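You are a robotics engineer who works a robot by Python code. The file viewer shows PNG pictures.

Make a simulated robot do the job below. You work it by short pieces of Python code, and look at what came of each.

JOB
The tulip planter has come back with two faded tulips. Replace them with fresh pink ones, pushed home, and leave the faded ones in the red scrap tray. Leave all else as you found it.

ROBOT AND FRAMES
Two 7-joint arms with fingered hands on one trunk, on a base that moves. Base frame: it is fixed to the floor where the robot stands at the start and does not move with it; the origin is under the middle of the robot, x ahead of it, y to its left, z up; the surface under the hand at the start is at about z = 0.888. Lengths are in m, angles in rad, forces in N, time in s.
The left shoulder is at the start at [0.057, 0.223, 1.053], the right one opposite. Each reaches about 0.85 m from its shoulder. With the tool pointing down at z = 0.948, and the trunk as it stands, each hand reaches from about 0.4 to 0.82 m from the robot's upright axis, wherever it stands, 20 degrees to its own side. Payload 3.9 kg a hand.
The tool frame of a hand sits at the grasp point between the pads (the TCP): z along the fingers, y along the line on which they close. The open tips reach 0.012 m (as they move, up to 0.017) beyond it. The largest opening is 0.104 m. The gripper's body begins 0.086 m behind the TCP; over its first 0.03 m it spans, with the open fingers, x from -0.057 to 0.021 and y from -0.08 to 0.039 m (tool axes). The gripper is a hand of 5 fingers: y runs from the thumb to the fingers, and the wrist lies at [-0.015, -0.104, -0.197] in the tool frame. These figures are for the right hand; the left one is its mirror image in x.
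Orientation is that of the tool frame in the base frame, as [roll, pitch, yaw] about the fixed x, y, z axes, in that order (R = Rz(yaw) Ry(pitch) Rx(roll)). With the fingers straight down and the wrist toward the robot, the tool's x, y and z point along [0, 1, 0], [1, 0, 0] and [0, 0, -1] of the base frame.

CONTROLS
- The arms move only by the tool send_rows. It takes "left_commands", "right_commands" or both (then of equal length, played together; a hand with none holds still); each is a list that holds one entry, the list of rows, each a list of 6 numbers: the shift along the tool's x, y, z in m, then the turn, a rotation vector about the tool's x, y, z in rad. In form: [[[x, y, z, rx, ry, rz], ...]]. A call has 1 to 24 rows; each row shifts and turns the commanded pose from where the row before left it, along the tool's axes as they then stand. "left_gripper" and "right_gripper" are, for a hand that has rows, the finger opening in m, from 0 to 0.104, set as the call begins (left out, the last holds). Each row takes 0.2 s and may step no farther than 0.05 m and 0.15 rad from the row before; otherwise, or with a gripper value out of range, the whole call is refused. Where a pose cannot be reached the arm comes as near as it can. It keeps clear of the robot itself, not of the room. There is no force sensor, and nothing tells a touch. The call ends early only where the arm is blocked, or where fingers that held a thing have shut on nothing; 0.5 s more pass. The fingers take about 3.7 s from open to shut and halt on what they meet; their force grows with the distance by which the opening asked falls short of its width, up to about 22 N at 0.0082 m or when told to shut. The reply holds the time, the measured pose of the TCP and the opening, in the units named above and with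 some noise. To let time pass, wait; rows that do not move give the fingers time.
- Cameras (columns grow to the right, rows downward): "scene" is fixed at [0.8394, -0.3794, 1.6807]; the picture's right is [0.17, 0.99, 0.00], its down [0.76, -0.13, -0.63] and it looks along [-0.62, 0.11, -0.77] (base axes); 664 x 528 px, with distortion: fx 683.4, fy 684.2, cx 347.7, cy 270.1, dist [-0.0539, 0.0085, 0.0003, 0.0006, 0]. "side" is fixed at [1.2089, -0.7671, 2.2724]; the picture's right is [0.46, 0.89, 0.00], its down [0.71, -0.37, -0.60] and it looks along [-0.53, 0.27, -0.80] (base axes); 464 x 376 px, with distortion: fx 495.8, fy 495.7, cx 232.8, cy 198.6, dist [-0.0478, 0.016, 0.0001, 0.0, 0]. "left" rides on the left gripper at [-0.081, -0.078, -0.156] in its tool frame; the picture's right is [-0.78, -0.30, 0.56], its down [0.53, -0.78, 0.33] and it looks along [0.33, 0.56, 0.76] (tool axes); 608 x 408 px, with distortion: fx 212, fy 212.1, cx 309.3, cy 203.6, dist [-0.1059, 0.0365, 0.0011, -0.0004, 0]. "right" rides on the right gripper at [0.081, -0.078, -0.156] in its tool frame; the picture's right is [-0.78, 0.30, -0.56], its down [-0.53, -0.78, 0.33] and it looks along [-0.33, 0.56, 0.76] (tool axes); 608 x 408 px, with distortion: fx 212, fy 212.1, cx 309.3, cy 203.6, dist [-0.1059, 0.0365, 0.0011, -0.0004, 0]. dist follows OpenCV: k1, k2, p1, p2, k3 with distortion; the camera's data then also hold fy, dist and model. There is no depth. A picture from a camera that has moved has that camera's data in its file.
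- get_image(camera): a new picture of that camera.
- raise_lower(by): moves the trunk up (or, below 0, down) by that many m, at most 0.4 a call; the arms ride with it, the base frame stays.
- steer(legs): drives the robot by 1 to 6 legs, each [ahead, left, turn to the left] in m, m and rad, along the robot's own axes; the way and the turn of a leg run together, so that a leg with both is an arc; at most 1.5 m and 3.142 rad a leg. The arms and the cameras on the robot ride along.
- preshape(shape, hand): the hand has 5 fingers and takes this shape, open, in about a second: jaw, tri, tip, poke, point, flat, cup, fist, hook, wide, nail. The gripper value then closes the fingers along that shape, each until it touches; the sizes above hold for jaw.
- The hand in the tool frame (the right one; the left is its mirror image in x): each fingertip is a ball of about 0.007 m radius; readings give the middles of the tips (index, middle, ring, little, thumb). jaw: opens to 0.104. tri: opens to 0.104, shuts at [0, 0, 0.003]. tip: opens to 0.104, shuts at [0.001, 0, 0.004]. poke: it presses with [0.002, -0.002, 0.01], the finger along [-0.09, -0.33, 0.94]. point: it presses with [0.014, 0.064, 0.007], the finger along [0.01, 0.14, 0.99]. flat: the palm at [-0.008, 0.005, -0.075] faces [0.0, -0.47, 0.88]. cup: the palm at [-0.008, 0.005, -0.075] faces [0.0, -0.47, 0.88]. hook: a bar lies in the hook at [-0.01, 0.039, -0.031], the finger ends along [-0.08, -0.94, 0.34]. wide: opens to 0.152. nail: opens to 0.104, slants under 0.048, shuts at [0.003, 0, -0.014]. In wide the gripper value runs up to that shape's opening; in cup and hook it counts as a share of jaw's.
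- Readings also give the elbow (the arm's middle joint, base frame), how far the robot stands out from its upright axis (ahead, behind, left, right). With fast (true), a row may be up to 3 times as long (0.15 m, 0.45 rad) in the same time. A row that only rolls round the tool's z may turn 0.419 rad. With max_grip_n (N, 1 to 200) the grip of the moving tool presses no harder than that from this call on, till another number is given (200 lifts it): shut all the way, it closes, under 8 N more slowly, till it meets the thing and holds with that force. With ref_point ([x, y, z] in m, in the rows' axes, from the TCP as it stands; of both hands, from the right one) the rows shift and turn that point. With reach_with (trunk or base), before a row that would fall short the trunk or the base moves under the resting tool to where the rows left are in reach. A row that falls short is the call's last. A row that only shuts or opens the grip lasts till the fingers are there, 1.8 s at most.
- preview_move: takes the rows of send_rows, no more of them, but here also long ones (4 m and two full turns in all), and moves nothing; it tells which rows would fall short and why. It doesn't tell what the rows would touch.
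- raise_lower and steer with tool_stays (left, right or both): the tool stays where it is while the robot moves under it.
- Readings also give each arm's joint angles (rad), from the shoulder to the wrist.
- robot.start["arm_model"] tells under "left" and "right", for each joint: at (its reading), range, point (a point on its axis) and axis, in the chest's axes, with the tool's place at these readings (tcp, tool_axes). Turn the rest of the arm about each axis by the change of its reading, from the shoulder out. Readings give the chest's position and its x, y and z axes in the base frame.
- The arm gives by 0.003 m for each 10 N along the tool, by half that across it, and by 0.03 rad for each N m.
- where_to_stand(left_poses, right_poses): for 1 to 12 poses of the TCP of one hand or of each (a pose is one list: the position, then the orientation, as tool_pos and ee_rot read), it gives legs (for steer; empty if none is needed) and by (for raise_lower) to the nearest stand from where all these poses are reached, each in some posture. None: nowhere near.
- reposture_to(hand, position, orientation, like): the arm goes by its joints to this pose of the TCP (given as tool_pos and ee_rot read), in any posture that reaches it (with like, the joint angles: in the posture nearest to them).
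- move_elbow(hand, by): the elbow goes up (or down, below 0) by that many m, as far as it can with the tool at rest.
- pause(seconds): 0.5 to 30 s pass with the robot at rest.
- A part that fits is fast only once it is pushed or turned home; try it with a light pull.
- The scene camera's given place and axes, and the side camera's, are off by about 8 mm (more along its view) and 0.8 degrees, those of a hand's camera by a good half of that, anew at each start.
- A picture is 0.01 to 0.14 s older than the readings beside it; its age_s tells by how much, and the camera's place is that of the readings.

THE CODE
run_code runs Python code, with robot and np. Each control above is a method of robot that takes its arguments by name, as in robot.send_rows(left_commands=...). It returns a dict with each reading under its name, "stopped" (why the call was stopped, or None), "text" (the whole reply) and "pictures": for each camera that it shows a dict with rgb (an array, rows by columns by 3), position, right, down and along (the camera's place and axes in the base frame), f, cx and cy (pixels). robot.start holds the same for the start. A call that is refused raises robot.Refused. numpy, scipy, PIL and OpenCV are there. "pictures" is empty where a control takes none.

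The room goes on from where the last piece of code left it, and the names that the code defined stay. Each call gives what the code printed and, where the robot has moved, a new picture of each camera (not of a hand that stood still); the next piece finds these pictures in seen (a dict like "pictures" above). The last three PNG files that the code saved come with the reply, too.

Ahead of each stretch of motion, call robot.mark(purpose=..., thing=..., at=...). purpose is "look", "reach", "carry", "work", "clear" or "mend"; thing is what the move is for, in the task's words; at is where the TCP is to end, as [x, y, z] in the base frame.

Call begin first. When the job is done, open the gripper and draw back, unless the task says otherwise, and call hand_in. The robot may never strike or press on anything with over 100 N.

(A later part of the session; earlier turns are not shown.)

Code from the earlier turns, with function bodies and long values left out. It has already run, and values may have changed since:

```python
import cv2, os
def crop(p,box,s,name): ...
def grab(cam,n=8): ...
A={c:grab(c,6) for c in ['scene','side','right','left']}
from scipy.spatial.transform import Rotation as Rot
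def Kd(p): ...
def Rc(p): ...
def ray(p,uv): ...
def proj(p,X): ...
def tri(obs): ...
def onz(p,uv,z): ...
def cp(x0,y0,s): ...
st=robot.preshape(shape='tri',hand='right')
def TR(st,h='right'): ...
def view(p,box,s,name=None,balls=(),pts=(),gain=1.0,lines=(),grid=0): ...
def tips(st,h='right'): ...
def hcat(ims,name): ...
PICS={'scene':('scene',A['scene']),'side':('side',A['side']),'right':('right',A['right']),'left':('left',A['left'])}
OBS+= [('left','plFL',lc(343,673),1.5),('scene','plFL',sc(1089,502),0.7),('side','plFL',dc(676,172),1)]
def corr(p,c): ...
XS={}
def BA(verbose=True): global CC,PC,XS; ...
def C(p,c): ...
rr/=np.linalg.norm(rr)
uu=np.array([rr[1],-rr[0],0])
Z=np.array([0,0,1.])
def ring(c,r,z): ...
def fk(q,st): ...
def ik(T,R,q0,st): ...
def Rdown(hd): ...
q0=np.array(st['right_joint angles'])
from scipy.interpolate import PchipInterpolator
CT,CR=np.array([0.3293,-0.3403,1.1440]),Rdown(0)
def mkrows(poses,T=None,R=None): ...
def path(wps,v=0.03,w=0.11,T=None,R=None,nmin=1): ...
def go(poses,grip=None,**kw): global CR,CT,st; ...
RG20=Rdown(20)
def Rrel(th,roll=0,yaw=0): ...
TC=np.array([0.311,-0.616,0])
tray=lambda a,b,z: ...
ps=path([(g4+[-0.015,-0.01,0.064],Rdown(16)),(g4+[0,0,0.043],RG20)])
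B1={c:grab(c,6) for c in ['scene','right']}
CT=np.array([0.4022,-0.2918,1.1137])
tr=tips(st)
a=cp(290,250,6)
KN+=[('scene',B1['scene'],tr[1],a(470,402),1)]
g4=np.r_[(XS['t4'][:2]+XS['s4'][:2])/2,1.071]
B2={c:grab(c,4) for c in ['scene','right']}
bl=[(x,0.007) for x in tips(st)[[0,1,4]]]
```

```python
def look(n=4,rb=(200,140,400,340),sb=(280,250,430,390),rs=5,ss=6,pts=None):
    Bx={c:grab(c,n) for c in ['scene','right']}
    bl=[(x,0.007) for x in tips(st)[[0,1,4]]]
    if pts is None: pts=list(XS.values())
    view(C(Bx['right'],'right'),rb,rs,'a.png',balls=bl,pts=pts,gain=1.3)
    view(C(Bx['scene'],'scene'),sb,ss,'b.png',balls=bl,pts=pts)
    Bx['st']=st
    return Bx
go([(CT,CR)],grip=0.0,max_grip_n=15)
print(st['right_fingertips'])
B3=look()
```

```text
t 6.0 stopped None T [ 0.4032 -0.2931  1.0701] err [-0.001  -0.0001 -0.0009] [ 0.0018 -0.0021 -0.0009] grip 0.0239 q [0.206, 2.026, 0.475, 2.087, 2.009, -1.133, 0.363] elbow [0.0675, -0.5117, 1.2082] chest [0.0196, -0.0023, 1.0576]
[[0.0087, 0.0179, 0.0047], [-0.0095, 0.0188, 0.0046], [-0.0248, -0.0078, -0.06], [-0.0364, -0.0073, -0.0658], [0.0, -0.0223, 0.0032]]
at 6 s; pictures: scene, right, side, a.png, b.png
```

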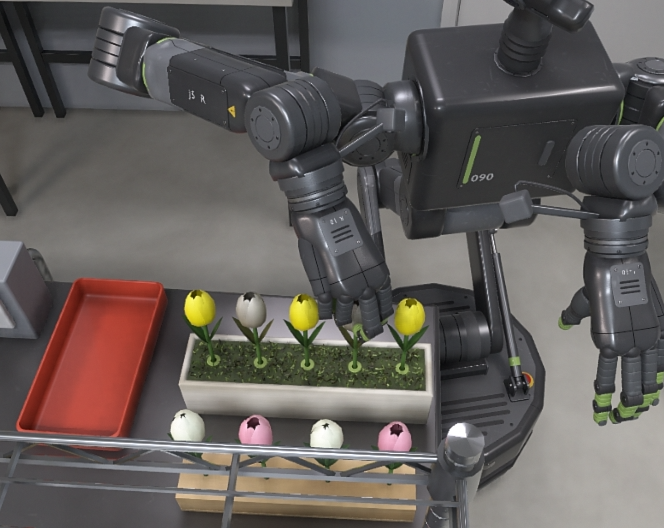

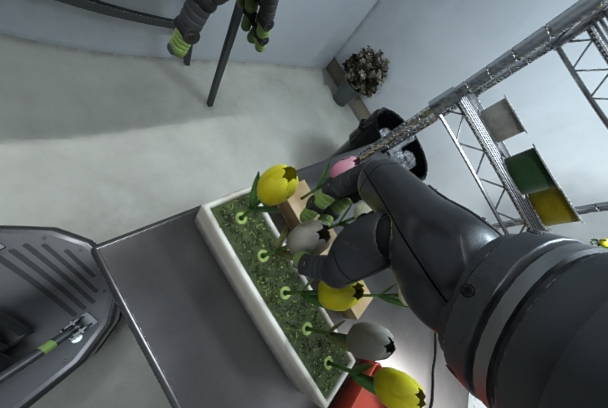

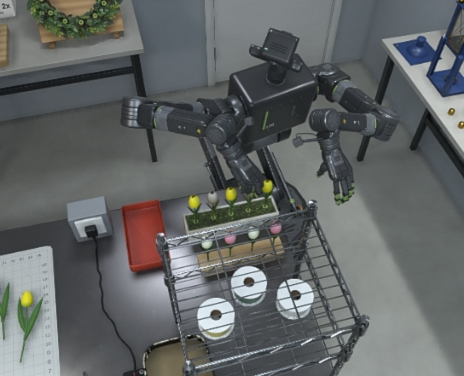

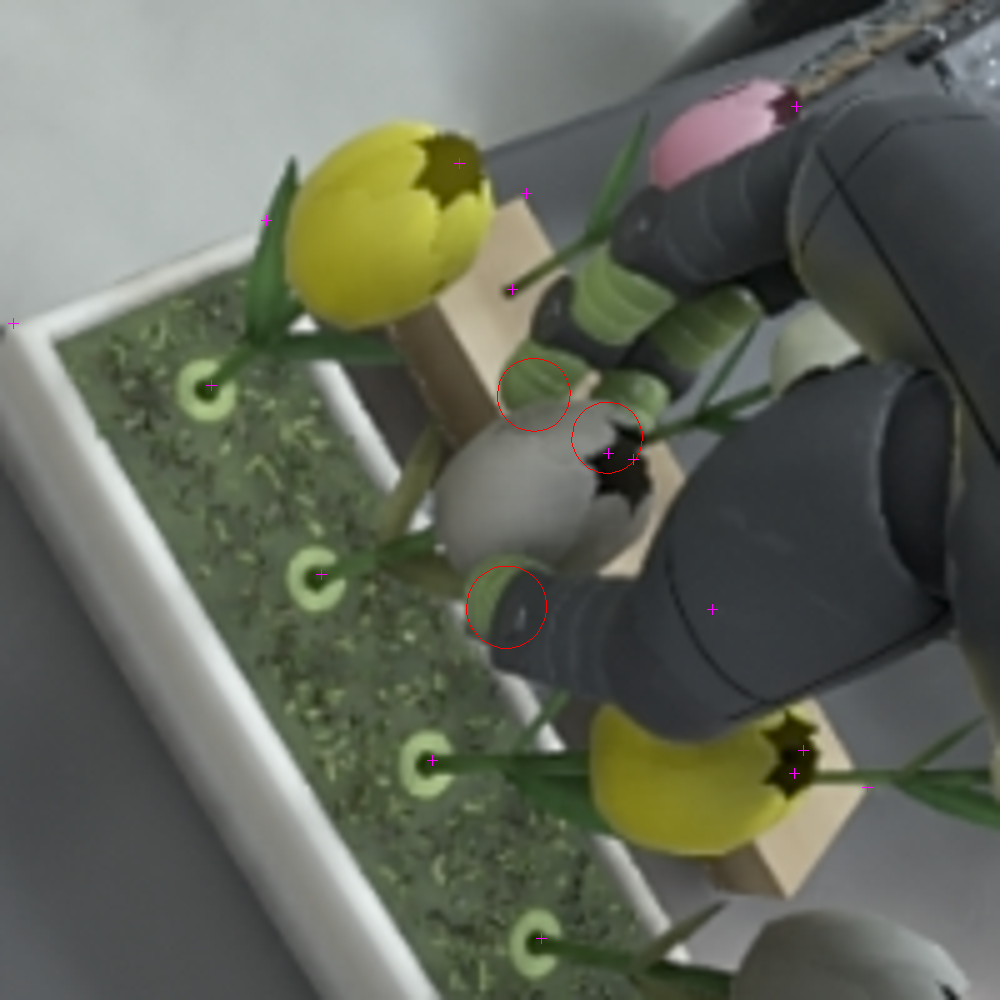

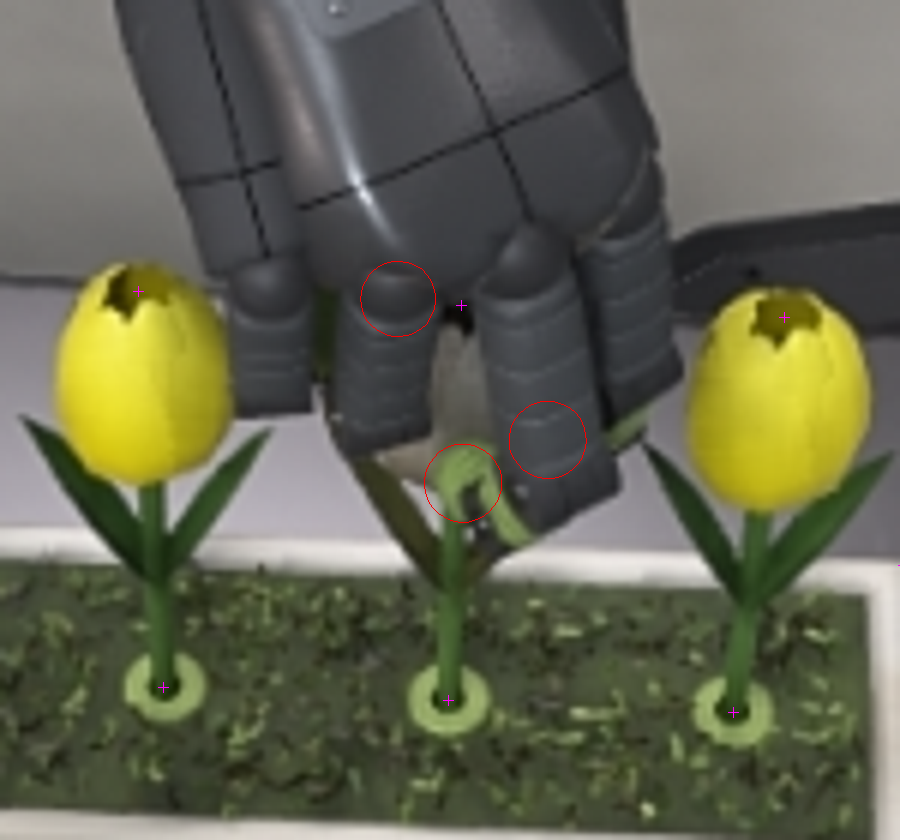

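```python
def shift(p0,p1,box):
    g=lambda p:cv2.cvtColor(np.asarray(p['rgb']).astype(np.float32),cv2.COLOR_RGB2GRAY)
    a,b=g(p0),g(p1);m=14
    r=cv2.matchTemplate(b[box[1]-m:box[3]+m,box[0]-m:box[2]+m],a[box[1]:box[3],box[0]:box[2]],cv2.TM_CCOEFF_NORMED)
    j,i=np.unravel_index(r.argmax(),r.shape)
    if 0<i<r.shape[1]-1 and 0<j<r.shape[0]-1:
        dx=(r[j,i-1]-r[j,i+1])/(2*(r[j,i-1]-2*r[j,i]+r[j,i+1]));dy=(r[j-1,i]-r[j+1,i])/(2*(r[j-1,i]-2*r[j,i]+r[j+1,i]))
    else: dx=dy=0
    return np.array([i-m+dx,j-m+dy,r.max()])
def planter_shift():
    p=grab('scene',2);return shift(A['scene'],p,(176,355,235,400)),shift(A['scene'],p,(392,362,436,410))
robot.mark(purpose="work",thing="faded tulip",at=[float(x) for x in g4+[0,0,0.065]])
go([(g4+[0,0,d],RG20) for d in (0.002,0.005,0.008,0.012,0.016)])
s=planter_shift();print(s)
if max(np.abs(s[0][:2]).max(),np.abs(s[1][:2]).max())<1.2 and st['right_grip_width']>0.021:
    go(path([(g4+[0,0,0.065],RG20)],v=0.016))
print(planter_shift(),st['right_fingertips'])
B4=look()
```

```text
t 7.3 stopped None T [ 0.4045 -0.2934  1.0881] err [ 0.0003 -0.0004  0.0011] [ 0.0022 -0.003  -0.0009] grip 0.0219 q [0.206, 2.051, 0.501, 2.047, 2.049, -1.154, 0.339] elbow [0.0674, -0.5068, 1.2166] chest [0.0196, -0.0026, 1.0576]
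(array([ 5.9127, -0.5378,  0.9558]), array([  6.5669, -10.6837,   0.9292]))
(array([ 5.9135, -0.5378,  0.9558]), array([  6.5649, -10.6833,   0.9292])) [[0.0095, 0.0177, 0.0048], [-0.0093, 0.019, 0.0042], [-0.0251, -0.0041, -0.0656], [-0.0371, -0.0049, -0.0708], [0.0, -0.0223, 0.0032]]
at 7 s; pictures: scene, right, side, a.png, b.png
```

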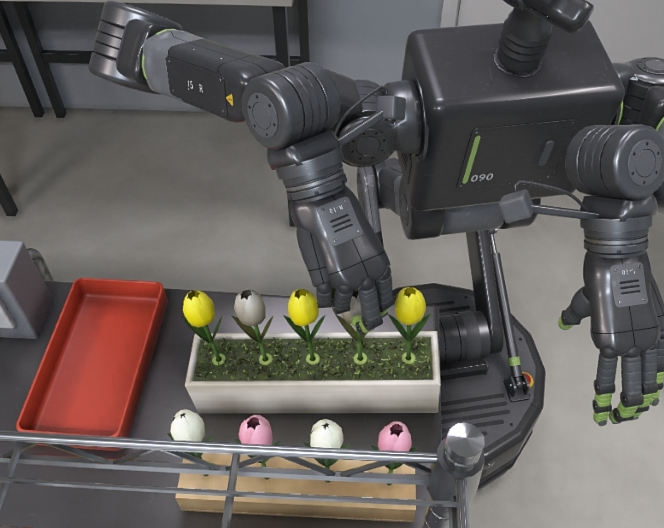

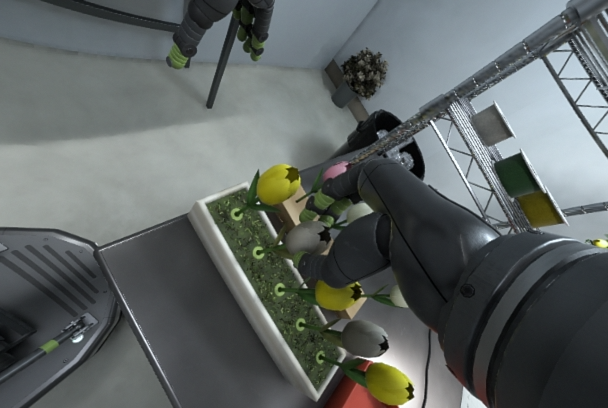

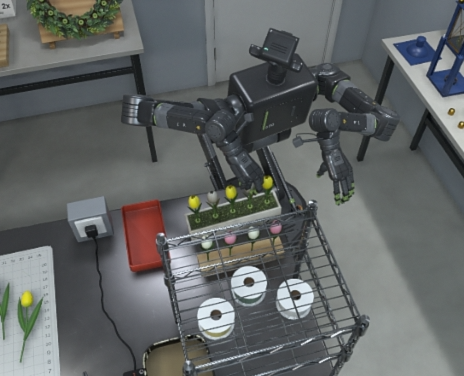

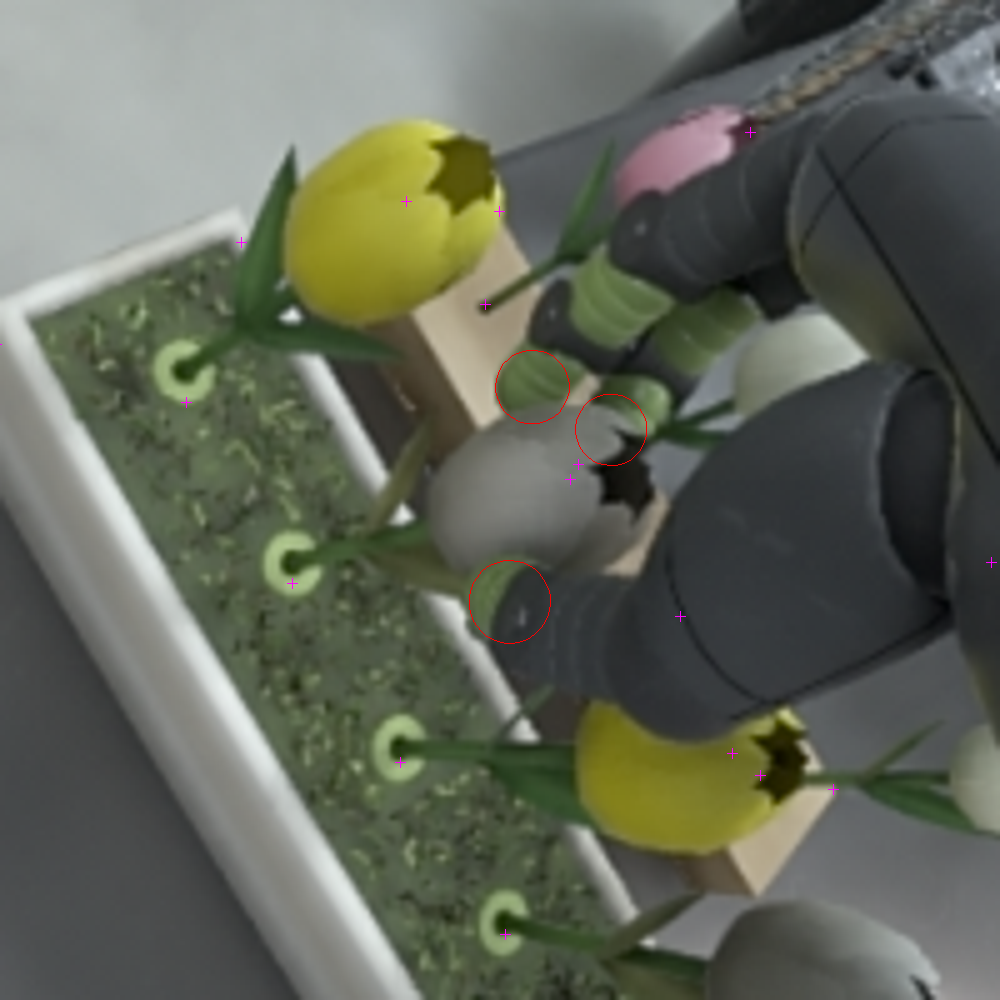

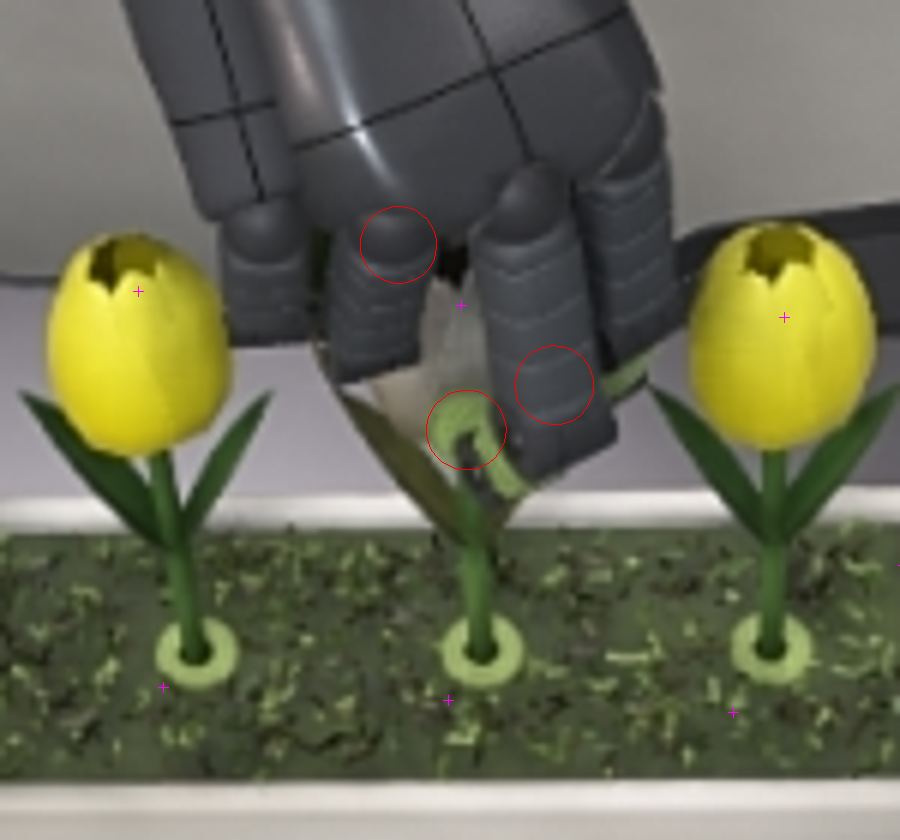

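```python
robot.mark(purpose="mend",thing="tulip planter",at=[float(x) for x in g4])
go([(g4+[0,0,d],RG20) for d in (0.013,0.009,0.005,0.002,0.0)])
print(planter_shift(),st['right_fingertips'])
B5=look()
LT,LR=np.array([0.5,-0.0595,1.0519]),Rdown(0)
def Rleft(hd,pitch,roll=0):
    return Rot.from_euler('z',hd,degrees=True).as_matrix()@Rot.from_euler('x',roll,degrees=True).as_matrix()@Rot.from_euler('y',-pitch,degrees=True).as_matrix()@Rdown(0)
ft=np.array(st['left_fingertips'])
print(robot.preview_move(left_commands=[[[0,0,0,0,0,0]]])['text'],tips(st,'left'))
pl=lambda X:np.c_[(np.atleast_2d(X)-XS['s3'])@uu,(np.atleast_2d(X)-XS['s3'])@rr,np.atleast_2d(X)[:,2]]
for hd in(-40,-50,-60):
    R=Rleft(hd,27);mid=XS['s3']-0.024*uu+0.006*rr+0.007*Z;T=mid-R@ft[1]
    print(hd,T,pl(ft@R.T+T),'wrist',T+R@[0.015,-0.104,-0.197],'cam',T+R@[-0.081,-0.078,-0.156])
    ps=path([(np.array([0.37,-0.12,1.025]),Rleft(hd*0.9,20)),(T+[-0.012,0.03,0.03],R),(T,R)],T=LT,R=LR,v=0.035)
    print(len(ps),robot.preview_move(left_commands=[mkrows(ps,LT,LR)])['text'])
```

```text
t 8.8 stopped None T [ 0.4051 -0.2938  1.0716] err [ 0.0009 -0.0008  0.0006] [ 0.0018 -0.0021 -0.0009] grip 0.0219 q [0.206, 2.026, 0.475, 2.084, 2.011, -1.133, 0.358] elbow [0.0661, -0.5123, 1.2076] chest [0.0195, -0.0025, 1.0576]
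(array([-0.6296,  1.8537,  0.9789]), array([-0.2334, -1.1709,  0.9848])) [[0.0095, 0.0177, 0.0048], [-0.0093, 0.019, 0.0042], [-0.0251, -0.0041, -0.0656], [-0.0371, -0.0049, -0.0708], [0.0, -0.0223, 0.0032]]
every row is in reach
left fingertips at the last pose, as now bent (base frame): [[0.557, -0.065, 1.05], [0.558, -0.048, 1.049], [0.559, -0.031, 1.053], [0.556, -0.016, 1.072], [0.44, -0.059, 1.052]] [[ 0.558  -0.066   1.0494]
 [ 0.5588 -0.0495  1.0479]
 [ 0.5602 -0.0312  1.0516]
 [ 0.5568 -0.0167  1.071 ]
 [ 0.4411 -0.0596  1.0501]]
-40 [ 0.3221 -0.312   0.9428] [[-0.033  -0.0079  0.967 ]
 [-0.024   0.006   0.966 ]
 [-0.0157  0.0223  0.97  ]
 [-0.0192  0.0407  0.9856]
 [-0.122   0.0472  0.9145]] wrist [ 0.1922 -0.1835  1.0711] cam [ 0.1625 -0.2839  1.0464]
15 every row is in reach
left fingertips at the last pose, as now bent (base frame): [[0.358, -0.35, 0.968], [0.37, -0.338, 0.968], [0.381, -0.324, 0.972], [0.382, -0.306, 0.987], [0.282, -0.278, 0.916]]
-50 [ 0.3275 -0.3041  0.9428] [[-0.0353 -0.0061  0.967 ]
 [-0.024   0.006   0.966 ]
 [-0.013   0.0206  0.97  ]
 [-0.0133  0.0393  0.9856]
 [-0.1134  0.0636  0.9145]] wrist [ 0.2219 -0.155   1.0711] cam [ 0.1752 -0.2487  1.0464]
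16 every row is in reach
left fingertips at the last pose, as now bent (base frame): [[0.356, -0.348, 0.968], [0.37, -0.338, 0.968], [0.383, -0.327, 0.972], [0.387, -0.308, 0.987], [0.294, -0.264, 0.916]]
-60 [ 0.3342 -0.2973  0.9428] [[-0.0372 -0.0039  0.967 ]
 [-0.024   0.006   0.966 ]
 [-0.0106  0.0185  0.97  ]
 [-0.0077  0.037   0.9856]
 [-0.102   0.0783  0.9145]] wrist [ 0.2561 -0.1321  1.0711] cam [ 0.1939 -0.2163  1.0464]
17 every row is in reach
left fingertips at the last pose, as now bent (base frame): [[0.355, -0.346, 0.968], [0.37, -0.338, 0.968], [0.384, -0.329, 0.972], [0.392, -0.312, 0.987], [0.308, -0.252, 0.916]]
at 9 s; pictures: scene, right, side, a.png, b.png
```

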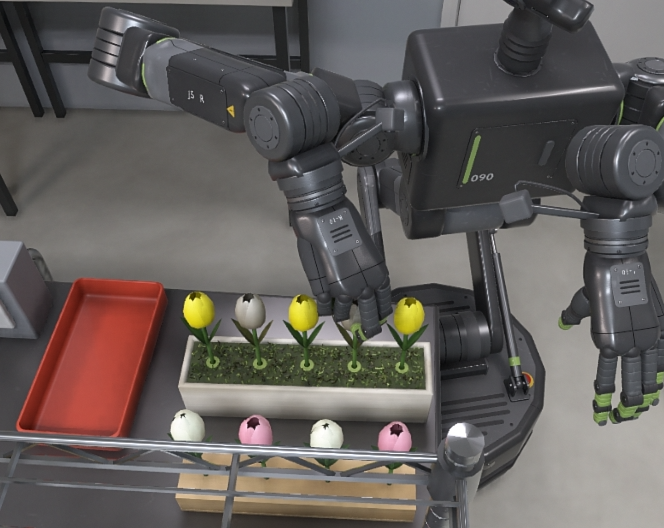

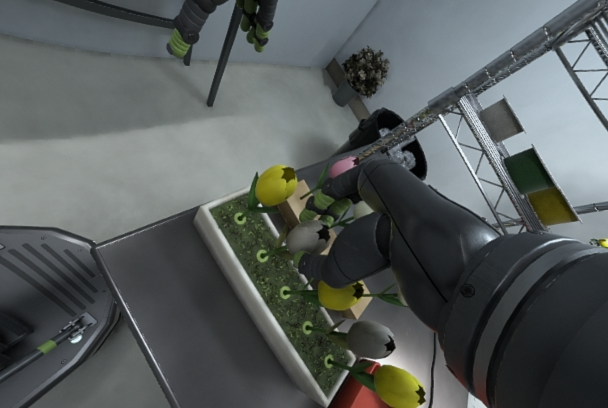

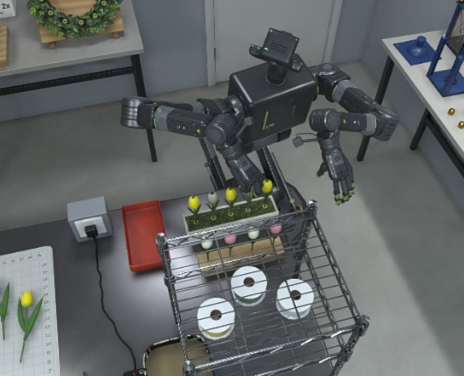

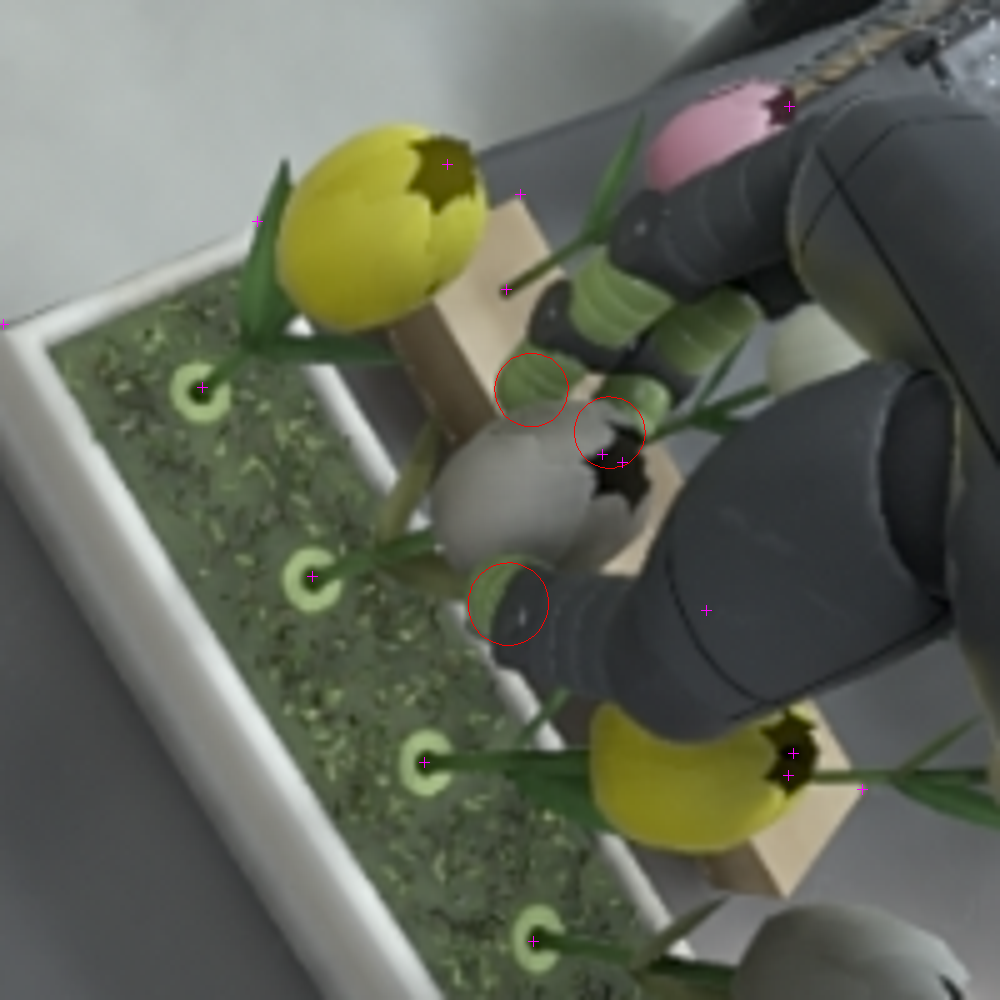

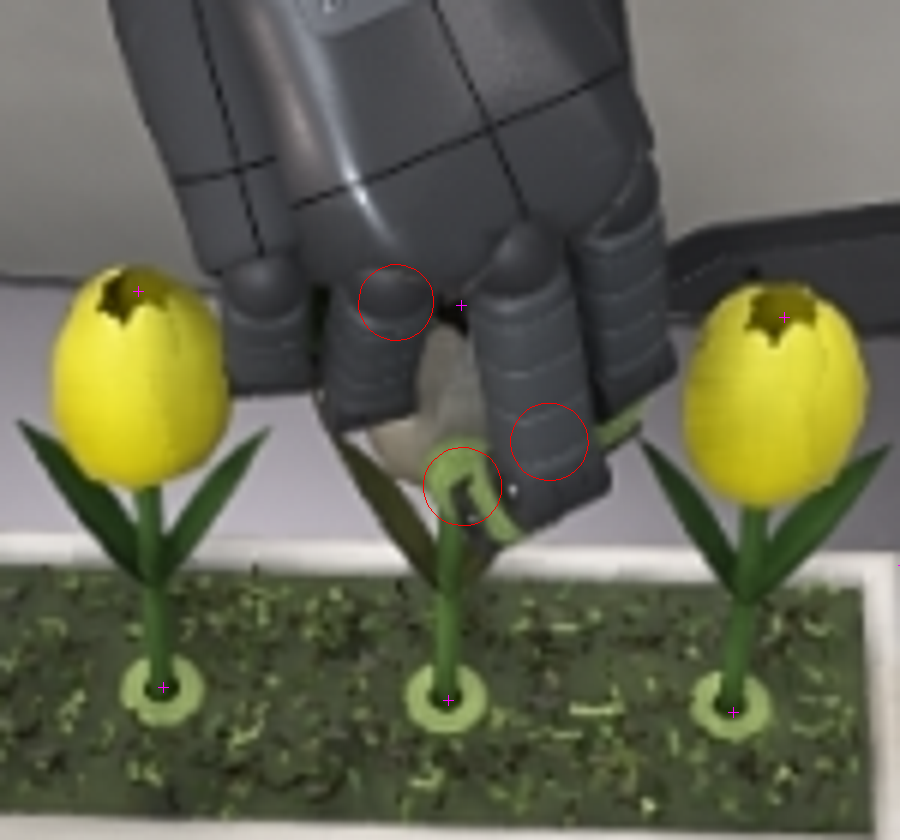

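```python
LT=np.array([0.499,-0.0588,1.0528])
def seg(a,b,r,n=5): return [(np.array(a)*(1-t)+np.array(b)*t,r) for t in np.linspace(0,1,n)]
def handmodel(ft,left=False):
    ft=np.array(ft).copy()
    if left: ft[:,0]*=-1
    H=[]
    kn=[(0.013,0.027,-0.083),(-0.009,0.03,-0.08),(-0.029,0.025,-0.082),(-0.048,0.018,-0.086)]
    for i in range(4):
        if ft[i,2]>-0.03: pip=np.array([(ft[i,0]+kn[i][0])/2,max(ft[i,1]+0.005,0.045),ft[i,2]-0.035])
        else: pip=np.array([kn[i][0],0.022,-0.023 if i==2 else -0.035])
        H+=seg(ft[i],pip,0.009)+seg(pip,kn[i],0.01)+seg(kn[i],(kn[i][0]*0.7-0.005,-0.05,-0.125),0.016)
    H+=seg(ft[4],(0,-0.05,-0.045),0.011)+seg((0,-0.05,-0.045),(0,-0.035,-0.09),0.018)
    H+=seg((-0.015,-0.055,-0.13),(-0.015,-0.104,-0.197),0.04)+[(np.array([-0.015,-0.104,-0.197]),0.06),(np.array([0.085,-0.085,-0.165]),0.022)]
    P_=np.array([h[0] for h in H]);r=np.array([h[1] for h in H])
    if left:P_[:,0]*=-1
    return P_,r
def boxd(X,c,ha,hb,z0,z1):
    d=np.c_[np.abs((X-c)@uu)-ha,np.abs((X-c)@rr)-hb,np.abs(X[:,2]-(z0+z1)/2)-(z1-z0)/2]
    return np.linalg.norm(np.maximum(d,0),axis=1)+np.minimum(d.max(1),0)
def capd(X,c,z0,z1,r): return np.linalg.norm(np.c_[X[:,:2]-c[:2],X[:,2]-np.clip(X[:,2],z0,z1)],axis=1)-r
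OB={'planter':lambda X:boxd(X,XS['s3'],0.038,0.153,0.888,0.961),
 'table':lambda X:boxd(X,np.array([0.2805,-0.1484,0])+0.4*uu-0.8*rr,0.4,0.8,0.86,0.888),
 'stand':lambda X:boxd(X,(XS['h1']+XS['h4'])/2,0.03,0.136,0.888,0.927),
 'box':lambda X:boxd(X,tray(-0.078,-0.17,0),0.04,0.063,0.888,1.015),
 'rack':lambda X:boxd(X,np.array([0.658,-0.466,0])+0.13*uu,0.145,0.195,0.888,1.36),
 'trN':lambda X:boxd(X,tray(-0.116,0,0),0.003,0.064,0.888,0.929),'trF':lambda X:boxd(X,tray(0.116,0,0),0.003,0.064,0.888,0.929),
 'trL':lambda X:boxd(X,tray(0,0.062,0),0.118,0.003,0.888,0.929),'trR':lambda X:boxd(X,tray(0,-0.062,0),0.118,0.003,0.888,0.929)}
for i in range(1,6): OB['T%d'%i]=lambda X,i=i:np.minimum(np.minimum(capd(X,XS['s%d'%i],1.062,1.079,0.017),capd(X,XS['s%d'%i],0.96,1.05,0.003)),boxd(X,XS['s%d'%i],0.007,0.027,1.0,1.048))
for i in range(1,5): OB['F%d'%i]=lambda X,i=i:np.minimum(np.minimum(capd(X,XS['h%d'%i],1.036,1.053,0.018),capd(X,XS['h%d'%i],0.92,1.03,0.003)),boxd(X,XS['h%d'%i],0.007,0.027,0.974,1.022))
def clear(poses,model,skip=(),lim=0.04,T=None,R=None):
    P_,r=model;out={}
    for j,(t,R_) in enumerate(poses):
        X=P_@R_.T+t
        for k,f in OB.items():
            if k in skip: continue
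            d=(f(X)-r).min()
            if d<out.get(k,(lim,))[0]: out[k]=(round(float(d),3),j)
    return out
RH=Rleft(-47,27);mid=XS['s3']-0.023*uu+0.006*rr+0.007*Z;TH=mid-RH@ft[1]
wp=[(np.array([0.35,-0.125,1.02]),Rleft(-42,20)),(TH-0.035*uu+0.04*rr+0.03*Z,RH),(TH+0.012*Z,RH)]
print(clear(path(wp,T=LT,R=LR,v=0.008,w=0.03),handmodel(ft,True)))
ps=path(wp,T=LT,R=LR,v=0.035)
print(len(ps),robot.preview_move(left_commands=[mkrows(ps,LT,LR)])['text'])
PL,rl=handmodel(ft,True);PR,rR=handmodel(st['right_fingertips'])
def hh(Lp,Rp):
    a=PL@Lp[1].T+Lp[0];b=PR@Rp[1].T+Rp[0]
    return (np.linalg.norm(a[:,None]-b[None],axis=2)-rl[:,None]-rR[None]).min()
print(np.array([hh(p,(CT,CR)) for p in ps]))
print(np.array([p[0]+p[1]@[0.015,-0.104,-0.197] for p in ps]))
```

```text
{'T5': (0.028, 35), 'T4': (-0.002, 55), 'planter': (0.008, 55), 'T3': (0.001, 55), 'table': (0.028, 55), 'T2': (0.032, 55)}
15 every row is in reach
left fingertips at the last pose, as now bent (base frame): [[0.359, -0.35, 0.979], [0.372, -0.339, 0.979], [0.384, -0.327, 0.983], [0.387, -0.308, 0.998], [0.292, -0.269, 0.927]]
[0.1039 0.0942 0.0902 0.0939 0.1039 0.1181 0.1147 0.1037 0.0888 0.0747 0.0576 0.0441 0.0311 0.0163 0.016 ]
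[[ 0.3845 -0.038   1.2476]
 [ 0.3653 -0.0277  1.2429]
 [ 0.344  -0.0167  1.2362]
 [ 0.3239 -0.0072  1.2281]
 [ 0.3047  0.0003  1.2186]
 [ 0.2858  0.0051  1.2072]
 [ 0.266   0.0059  1.193 ]
 [ 0.2431 -0.0004  1.1744]
 [ 0.2227 -0.0172  1.1559]
 [ 0.208  -0.0407  1.1394]
 [ 0.1968 -0.0672  1.1241]
 [ 0.1892 -0.0962  1.1097]
 [ 0.1893 -0.1278  1.097 ]
 [ 0.2039 -0.1517  1.0877]
 [ 0.2135 -0.1632  1.0831]]
at 9 s; pictures: scene, side
```

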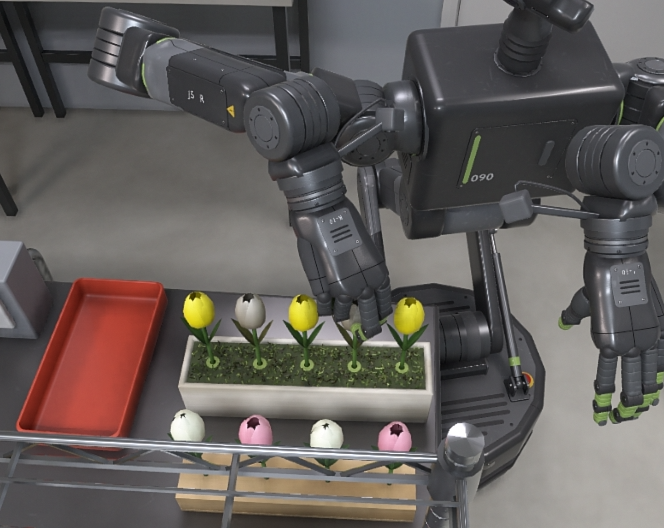

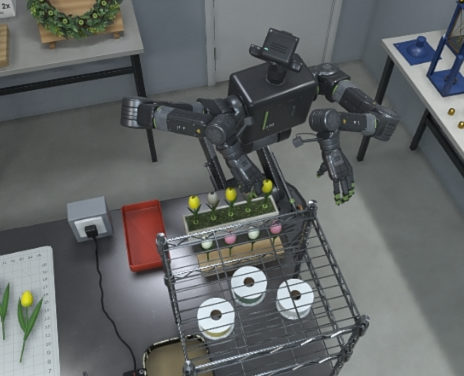

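```python
def goL(poses,grip=None,**kw):
    global LT,LR,st
    if grip is not None: kw['left_gripper']=grip
    st=robot.send_rows(left_commands=[mkrows(poses,LT.copy(),LR.copy())],**kw)
    LT,LR=poses[-1][0].copy(),poses[-1][1].copy()
    T,R=TR(st,'left')
    print('L t',st['t'],'stopped',st['stopped'],'T',T,'err',T-LT,Rot.from_matrix(R@LR.T).as_rotvec(),'q',st['left_joint angles'],'elbow',st['left_elbow'],'chest',st['chest position'],'Rerr',TR(st)[0]-CT)
RH=Rleft(-43,27);mid=XS['s3']-0.026*uu+0.004*rr+0.007*Z;TH=mid-RH@ft[1]
wp=[(np.array([0.355,-0.125,1.02]),Rleft(-42,20)),(TH-0.026*uu+0.04*rr+0.03*Z,RH),(TH+0.013*Z-0.004*uu,RH)]
print(clear(path(wp,T=LT,R=LR,v=0.008,w=0.03),handmodel(ft,True)))
ps=path(wp,T=LT,R=LR,v=0.035)
pv=robot.preview_move(left_commands=[mkrows(ps,LT,LR)])['text'];print(pv)
if pv.startswith('every row'):
    robot.mark(purpose="reach",thing="tulip planter",at=[float(x) for x in TH])
    goL(ps)
    B6={c:grab(c,4) for c in ['scene','right','left']}
    bl=[(x,0.007) for x in tips(st,'left')];print(pl(tips(st,'left')))
    view(C(B6['left'],'left'),(230,80,470,300),5,'a.png',balls=bl,pts=list(XS.values()),gain=1.3)
    view(C(B6['scene'],'scene'),(240,270,400,400),6,'b.png',balls=bl,pts=list(XS.values()))
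```

```text
{'T5': (0.024, 37), 'T4': (0.008, 56), 'planter': (0.009, 56), 'T3': (0.009, 56), 'table': (0.029, 56), 'T2': (0.034, 56)}
every row is in reach
left fingertips at the last pose, as now bent (base frame): [[0.352, -0.351, 0.98], [0.365, -0.34, 0.98], [0.376, -0.327, 0.984], [0.378, -0.308, 0.999], [0.28, -0.275, 0.928]]
L t 13.0 stopped None T [ 0.3174 -0.3099  0.9569] err [0.0001 0.0004 0.0011] [ 0.002  -0.0023 -0.0003] q [1.969, -0.368, -1.567, 1.819, 0.632, -1.384, 1.625] elbow [0.3459, 0.0886, 1.1223] chest [0.0199, -0.0029, 1.0592] Rerr [ 0.0008 -0.0008  0.0007]
[[-0.0398 -0.0091  0.9811]
 [-0.03    0.0043  0.9802]
 [-0.0209  0.0202  0.9842]
 [-0.0234  0.0387  0.9998]
 [-0.1256  0.0508  0.9286]]
at 13 s; pictures: scene, left, side, a.png, b.png
```

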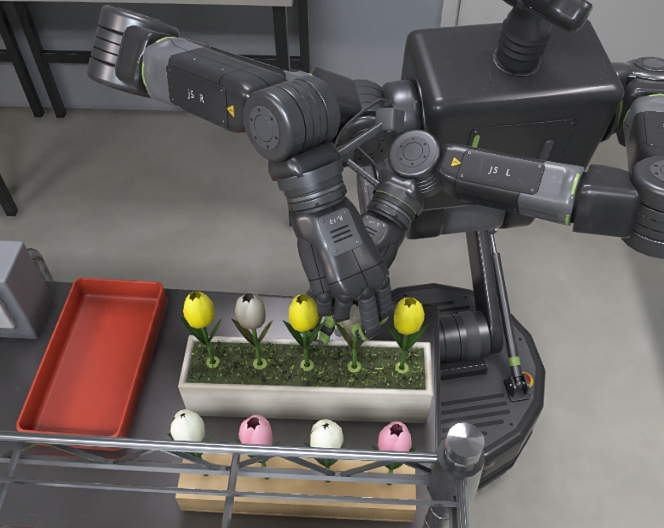

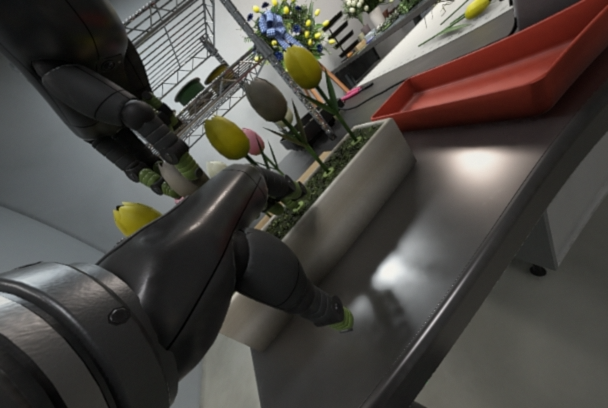

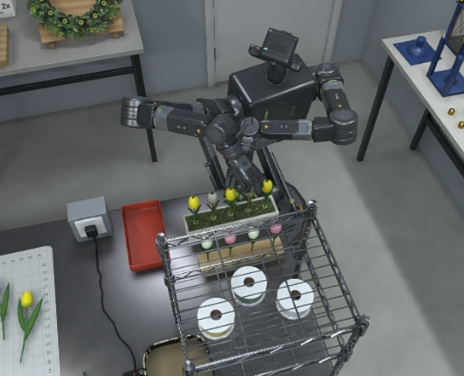

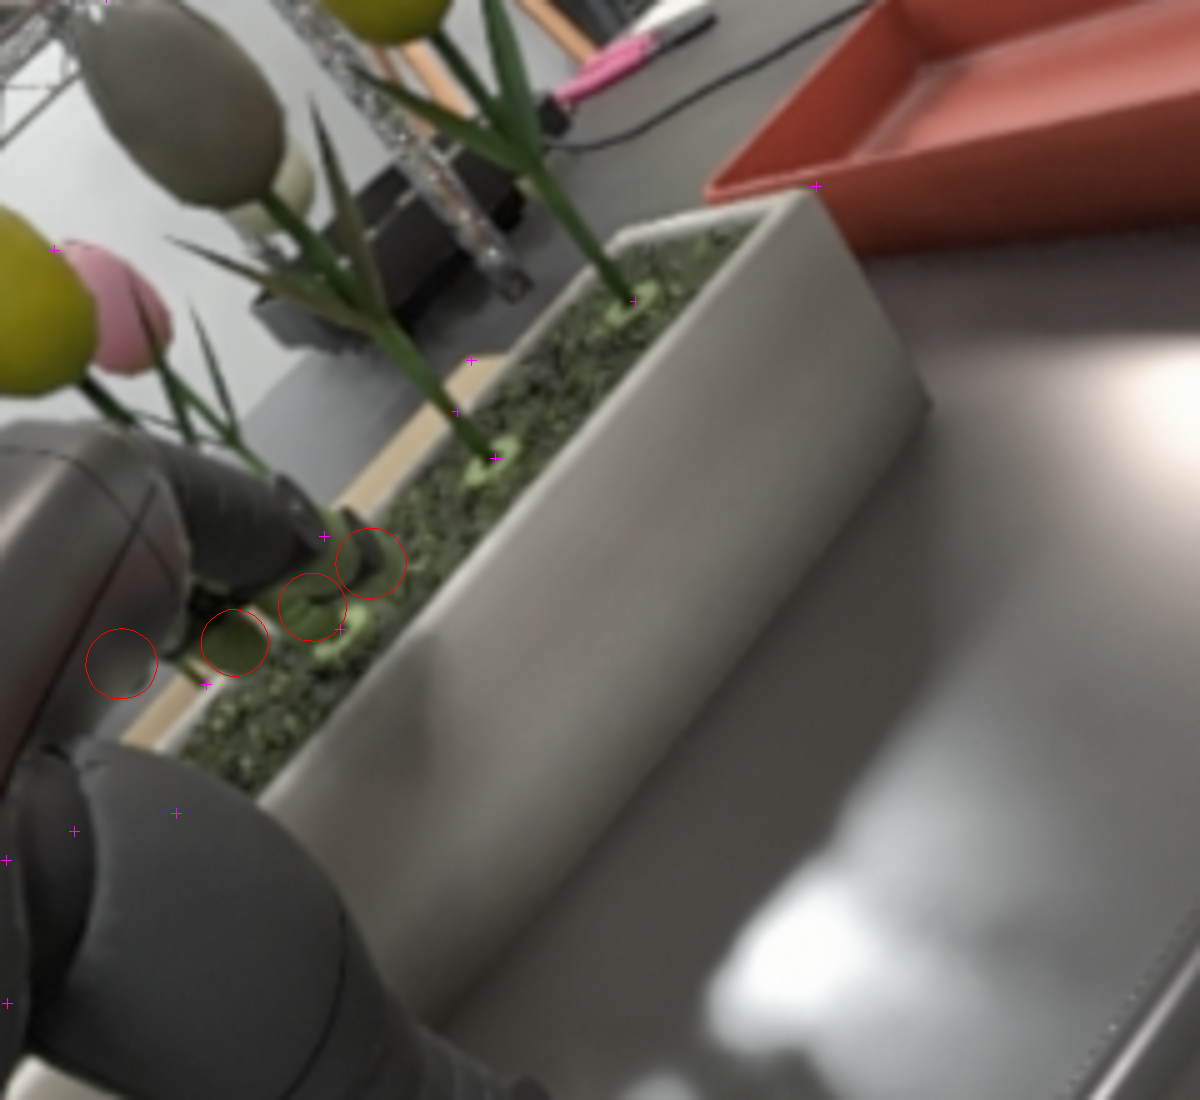

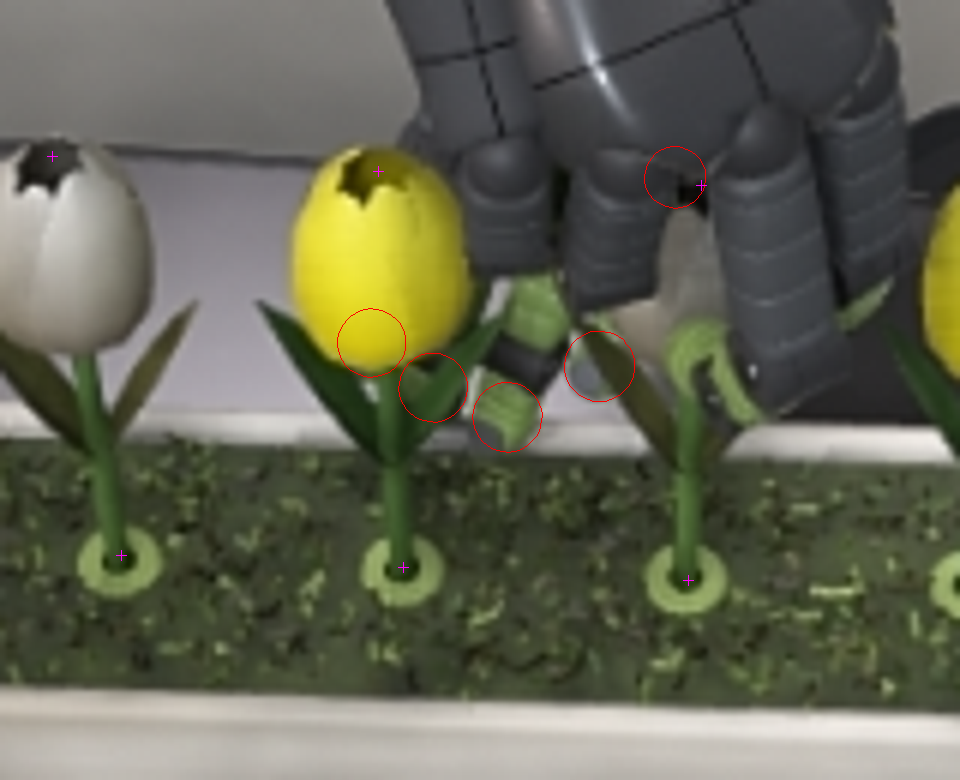

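```python
TH2=TH+0.002*uu-0.003*Z
robot.mark(purpose="work",thing="tulip planter",at=[float(x) for x in TH2])
goL([(TH+0.008*Z,RH),(TH2+0.006*Z,RH),(TH2+0.0025*Z,RH),(TH2,RH)])
print(st['left_fingertips'],st['left_grip_width']);print(pl(tips(st,'left')),planter_shift())
def lookL():
    Bx={c:grab(c,4) for c in ['scene','right','left']}
    bl=[(x,0.007) for x in tips(st,'left')]
    view(C(Bx['left'],'left'),(140,80,420,300),4,'a.png',balls=bl,gain=1.4)
    view(C(Bx['scene'],'scene'),(230,260,400,400),6,'b.png',balls=bl,pts=list(XS.values()))
    Bx['st']=st
    return Bx
B7=lookL()
```

```text
L t 14.3 stopped None T [ 0.3253 -0.3119  0.9415] err [ 0.0022 -0.0004  0.0017] [-0.0016 -0.0017  0.0017] q [1.937, -0.368, -1.607, 1.808, 0.59, -1.363, 1.641] elbow [0.3493, 0.0828, 1.1135] chest [0.0199, -0.0027, 1.0593] Rerr [ 0.0008 -0.0007  0.0002]
[[-0.0063, 0.0604, 0.0023], [0.0101, 0.0586, 0.0038], [0.0284, 0.06, 0.0001], [0.0429, 0.0566, -0.0192], [0.0, -0.0591, 0.0016]] 0.1036
[[-0.0295 -0.0103  0.967 ]
 [-0.0218  0.0042  0.9648]
 [-0.0127  0.02    0.9688]
 [-0.0153  0.0386  0.9844]
 [-0.1175  0.0503  0.9131]] (array([-0.4587,  1.7685,  0.9757]), array([-0.0619, -0.8875,  0.9885]))
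at 14 s; pictures: scene, left, side, a.png, b.png
```

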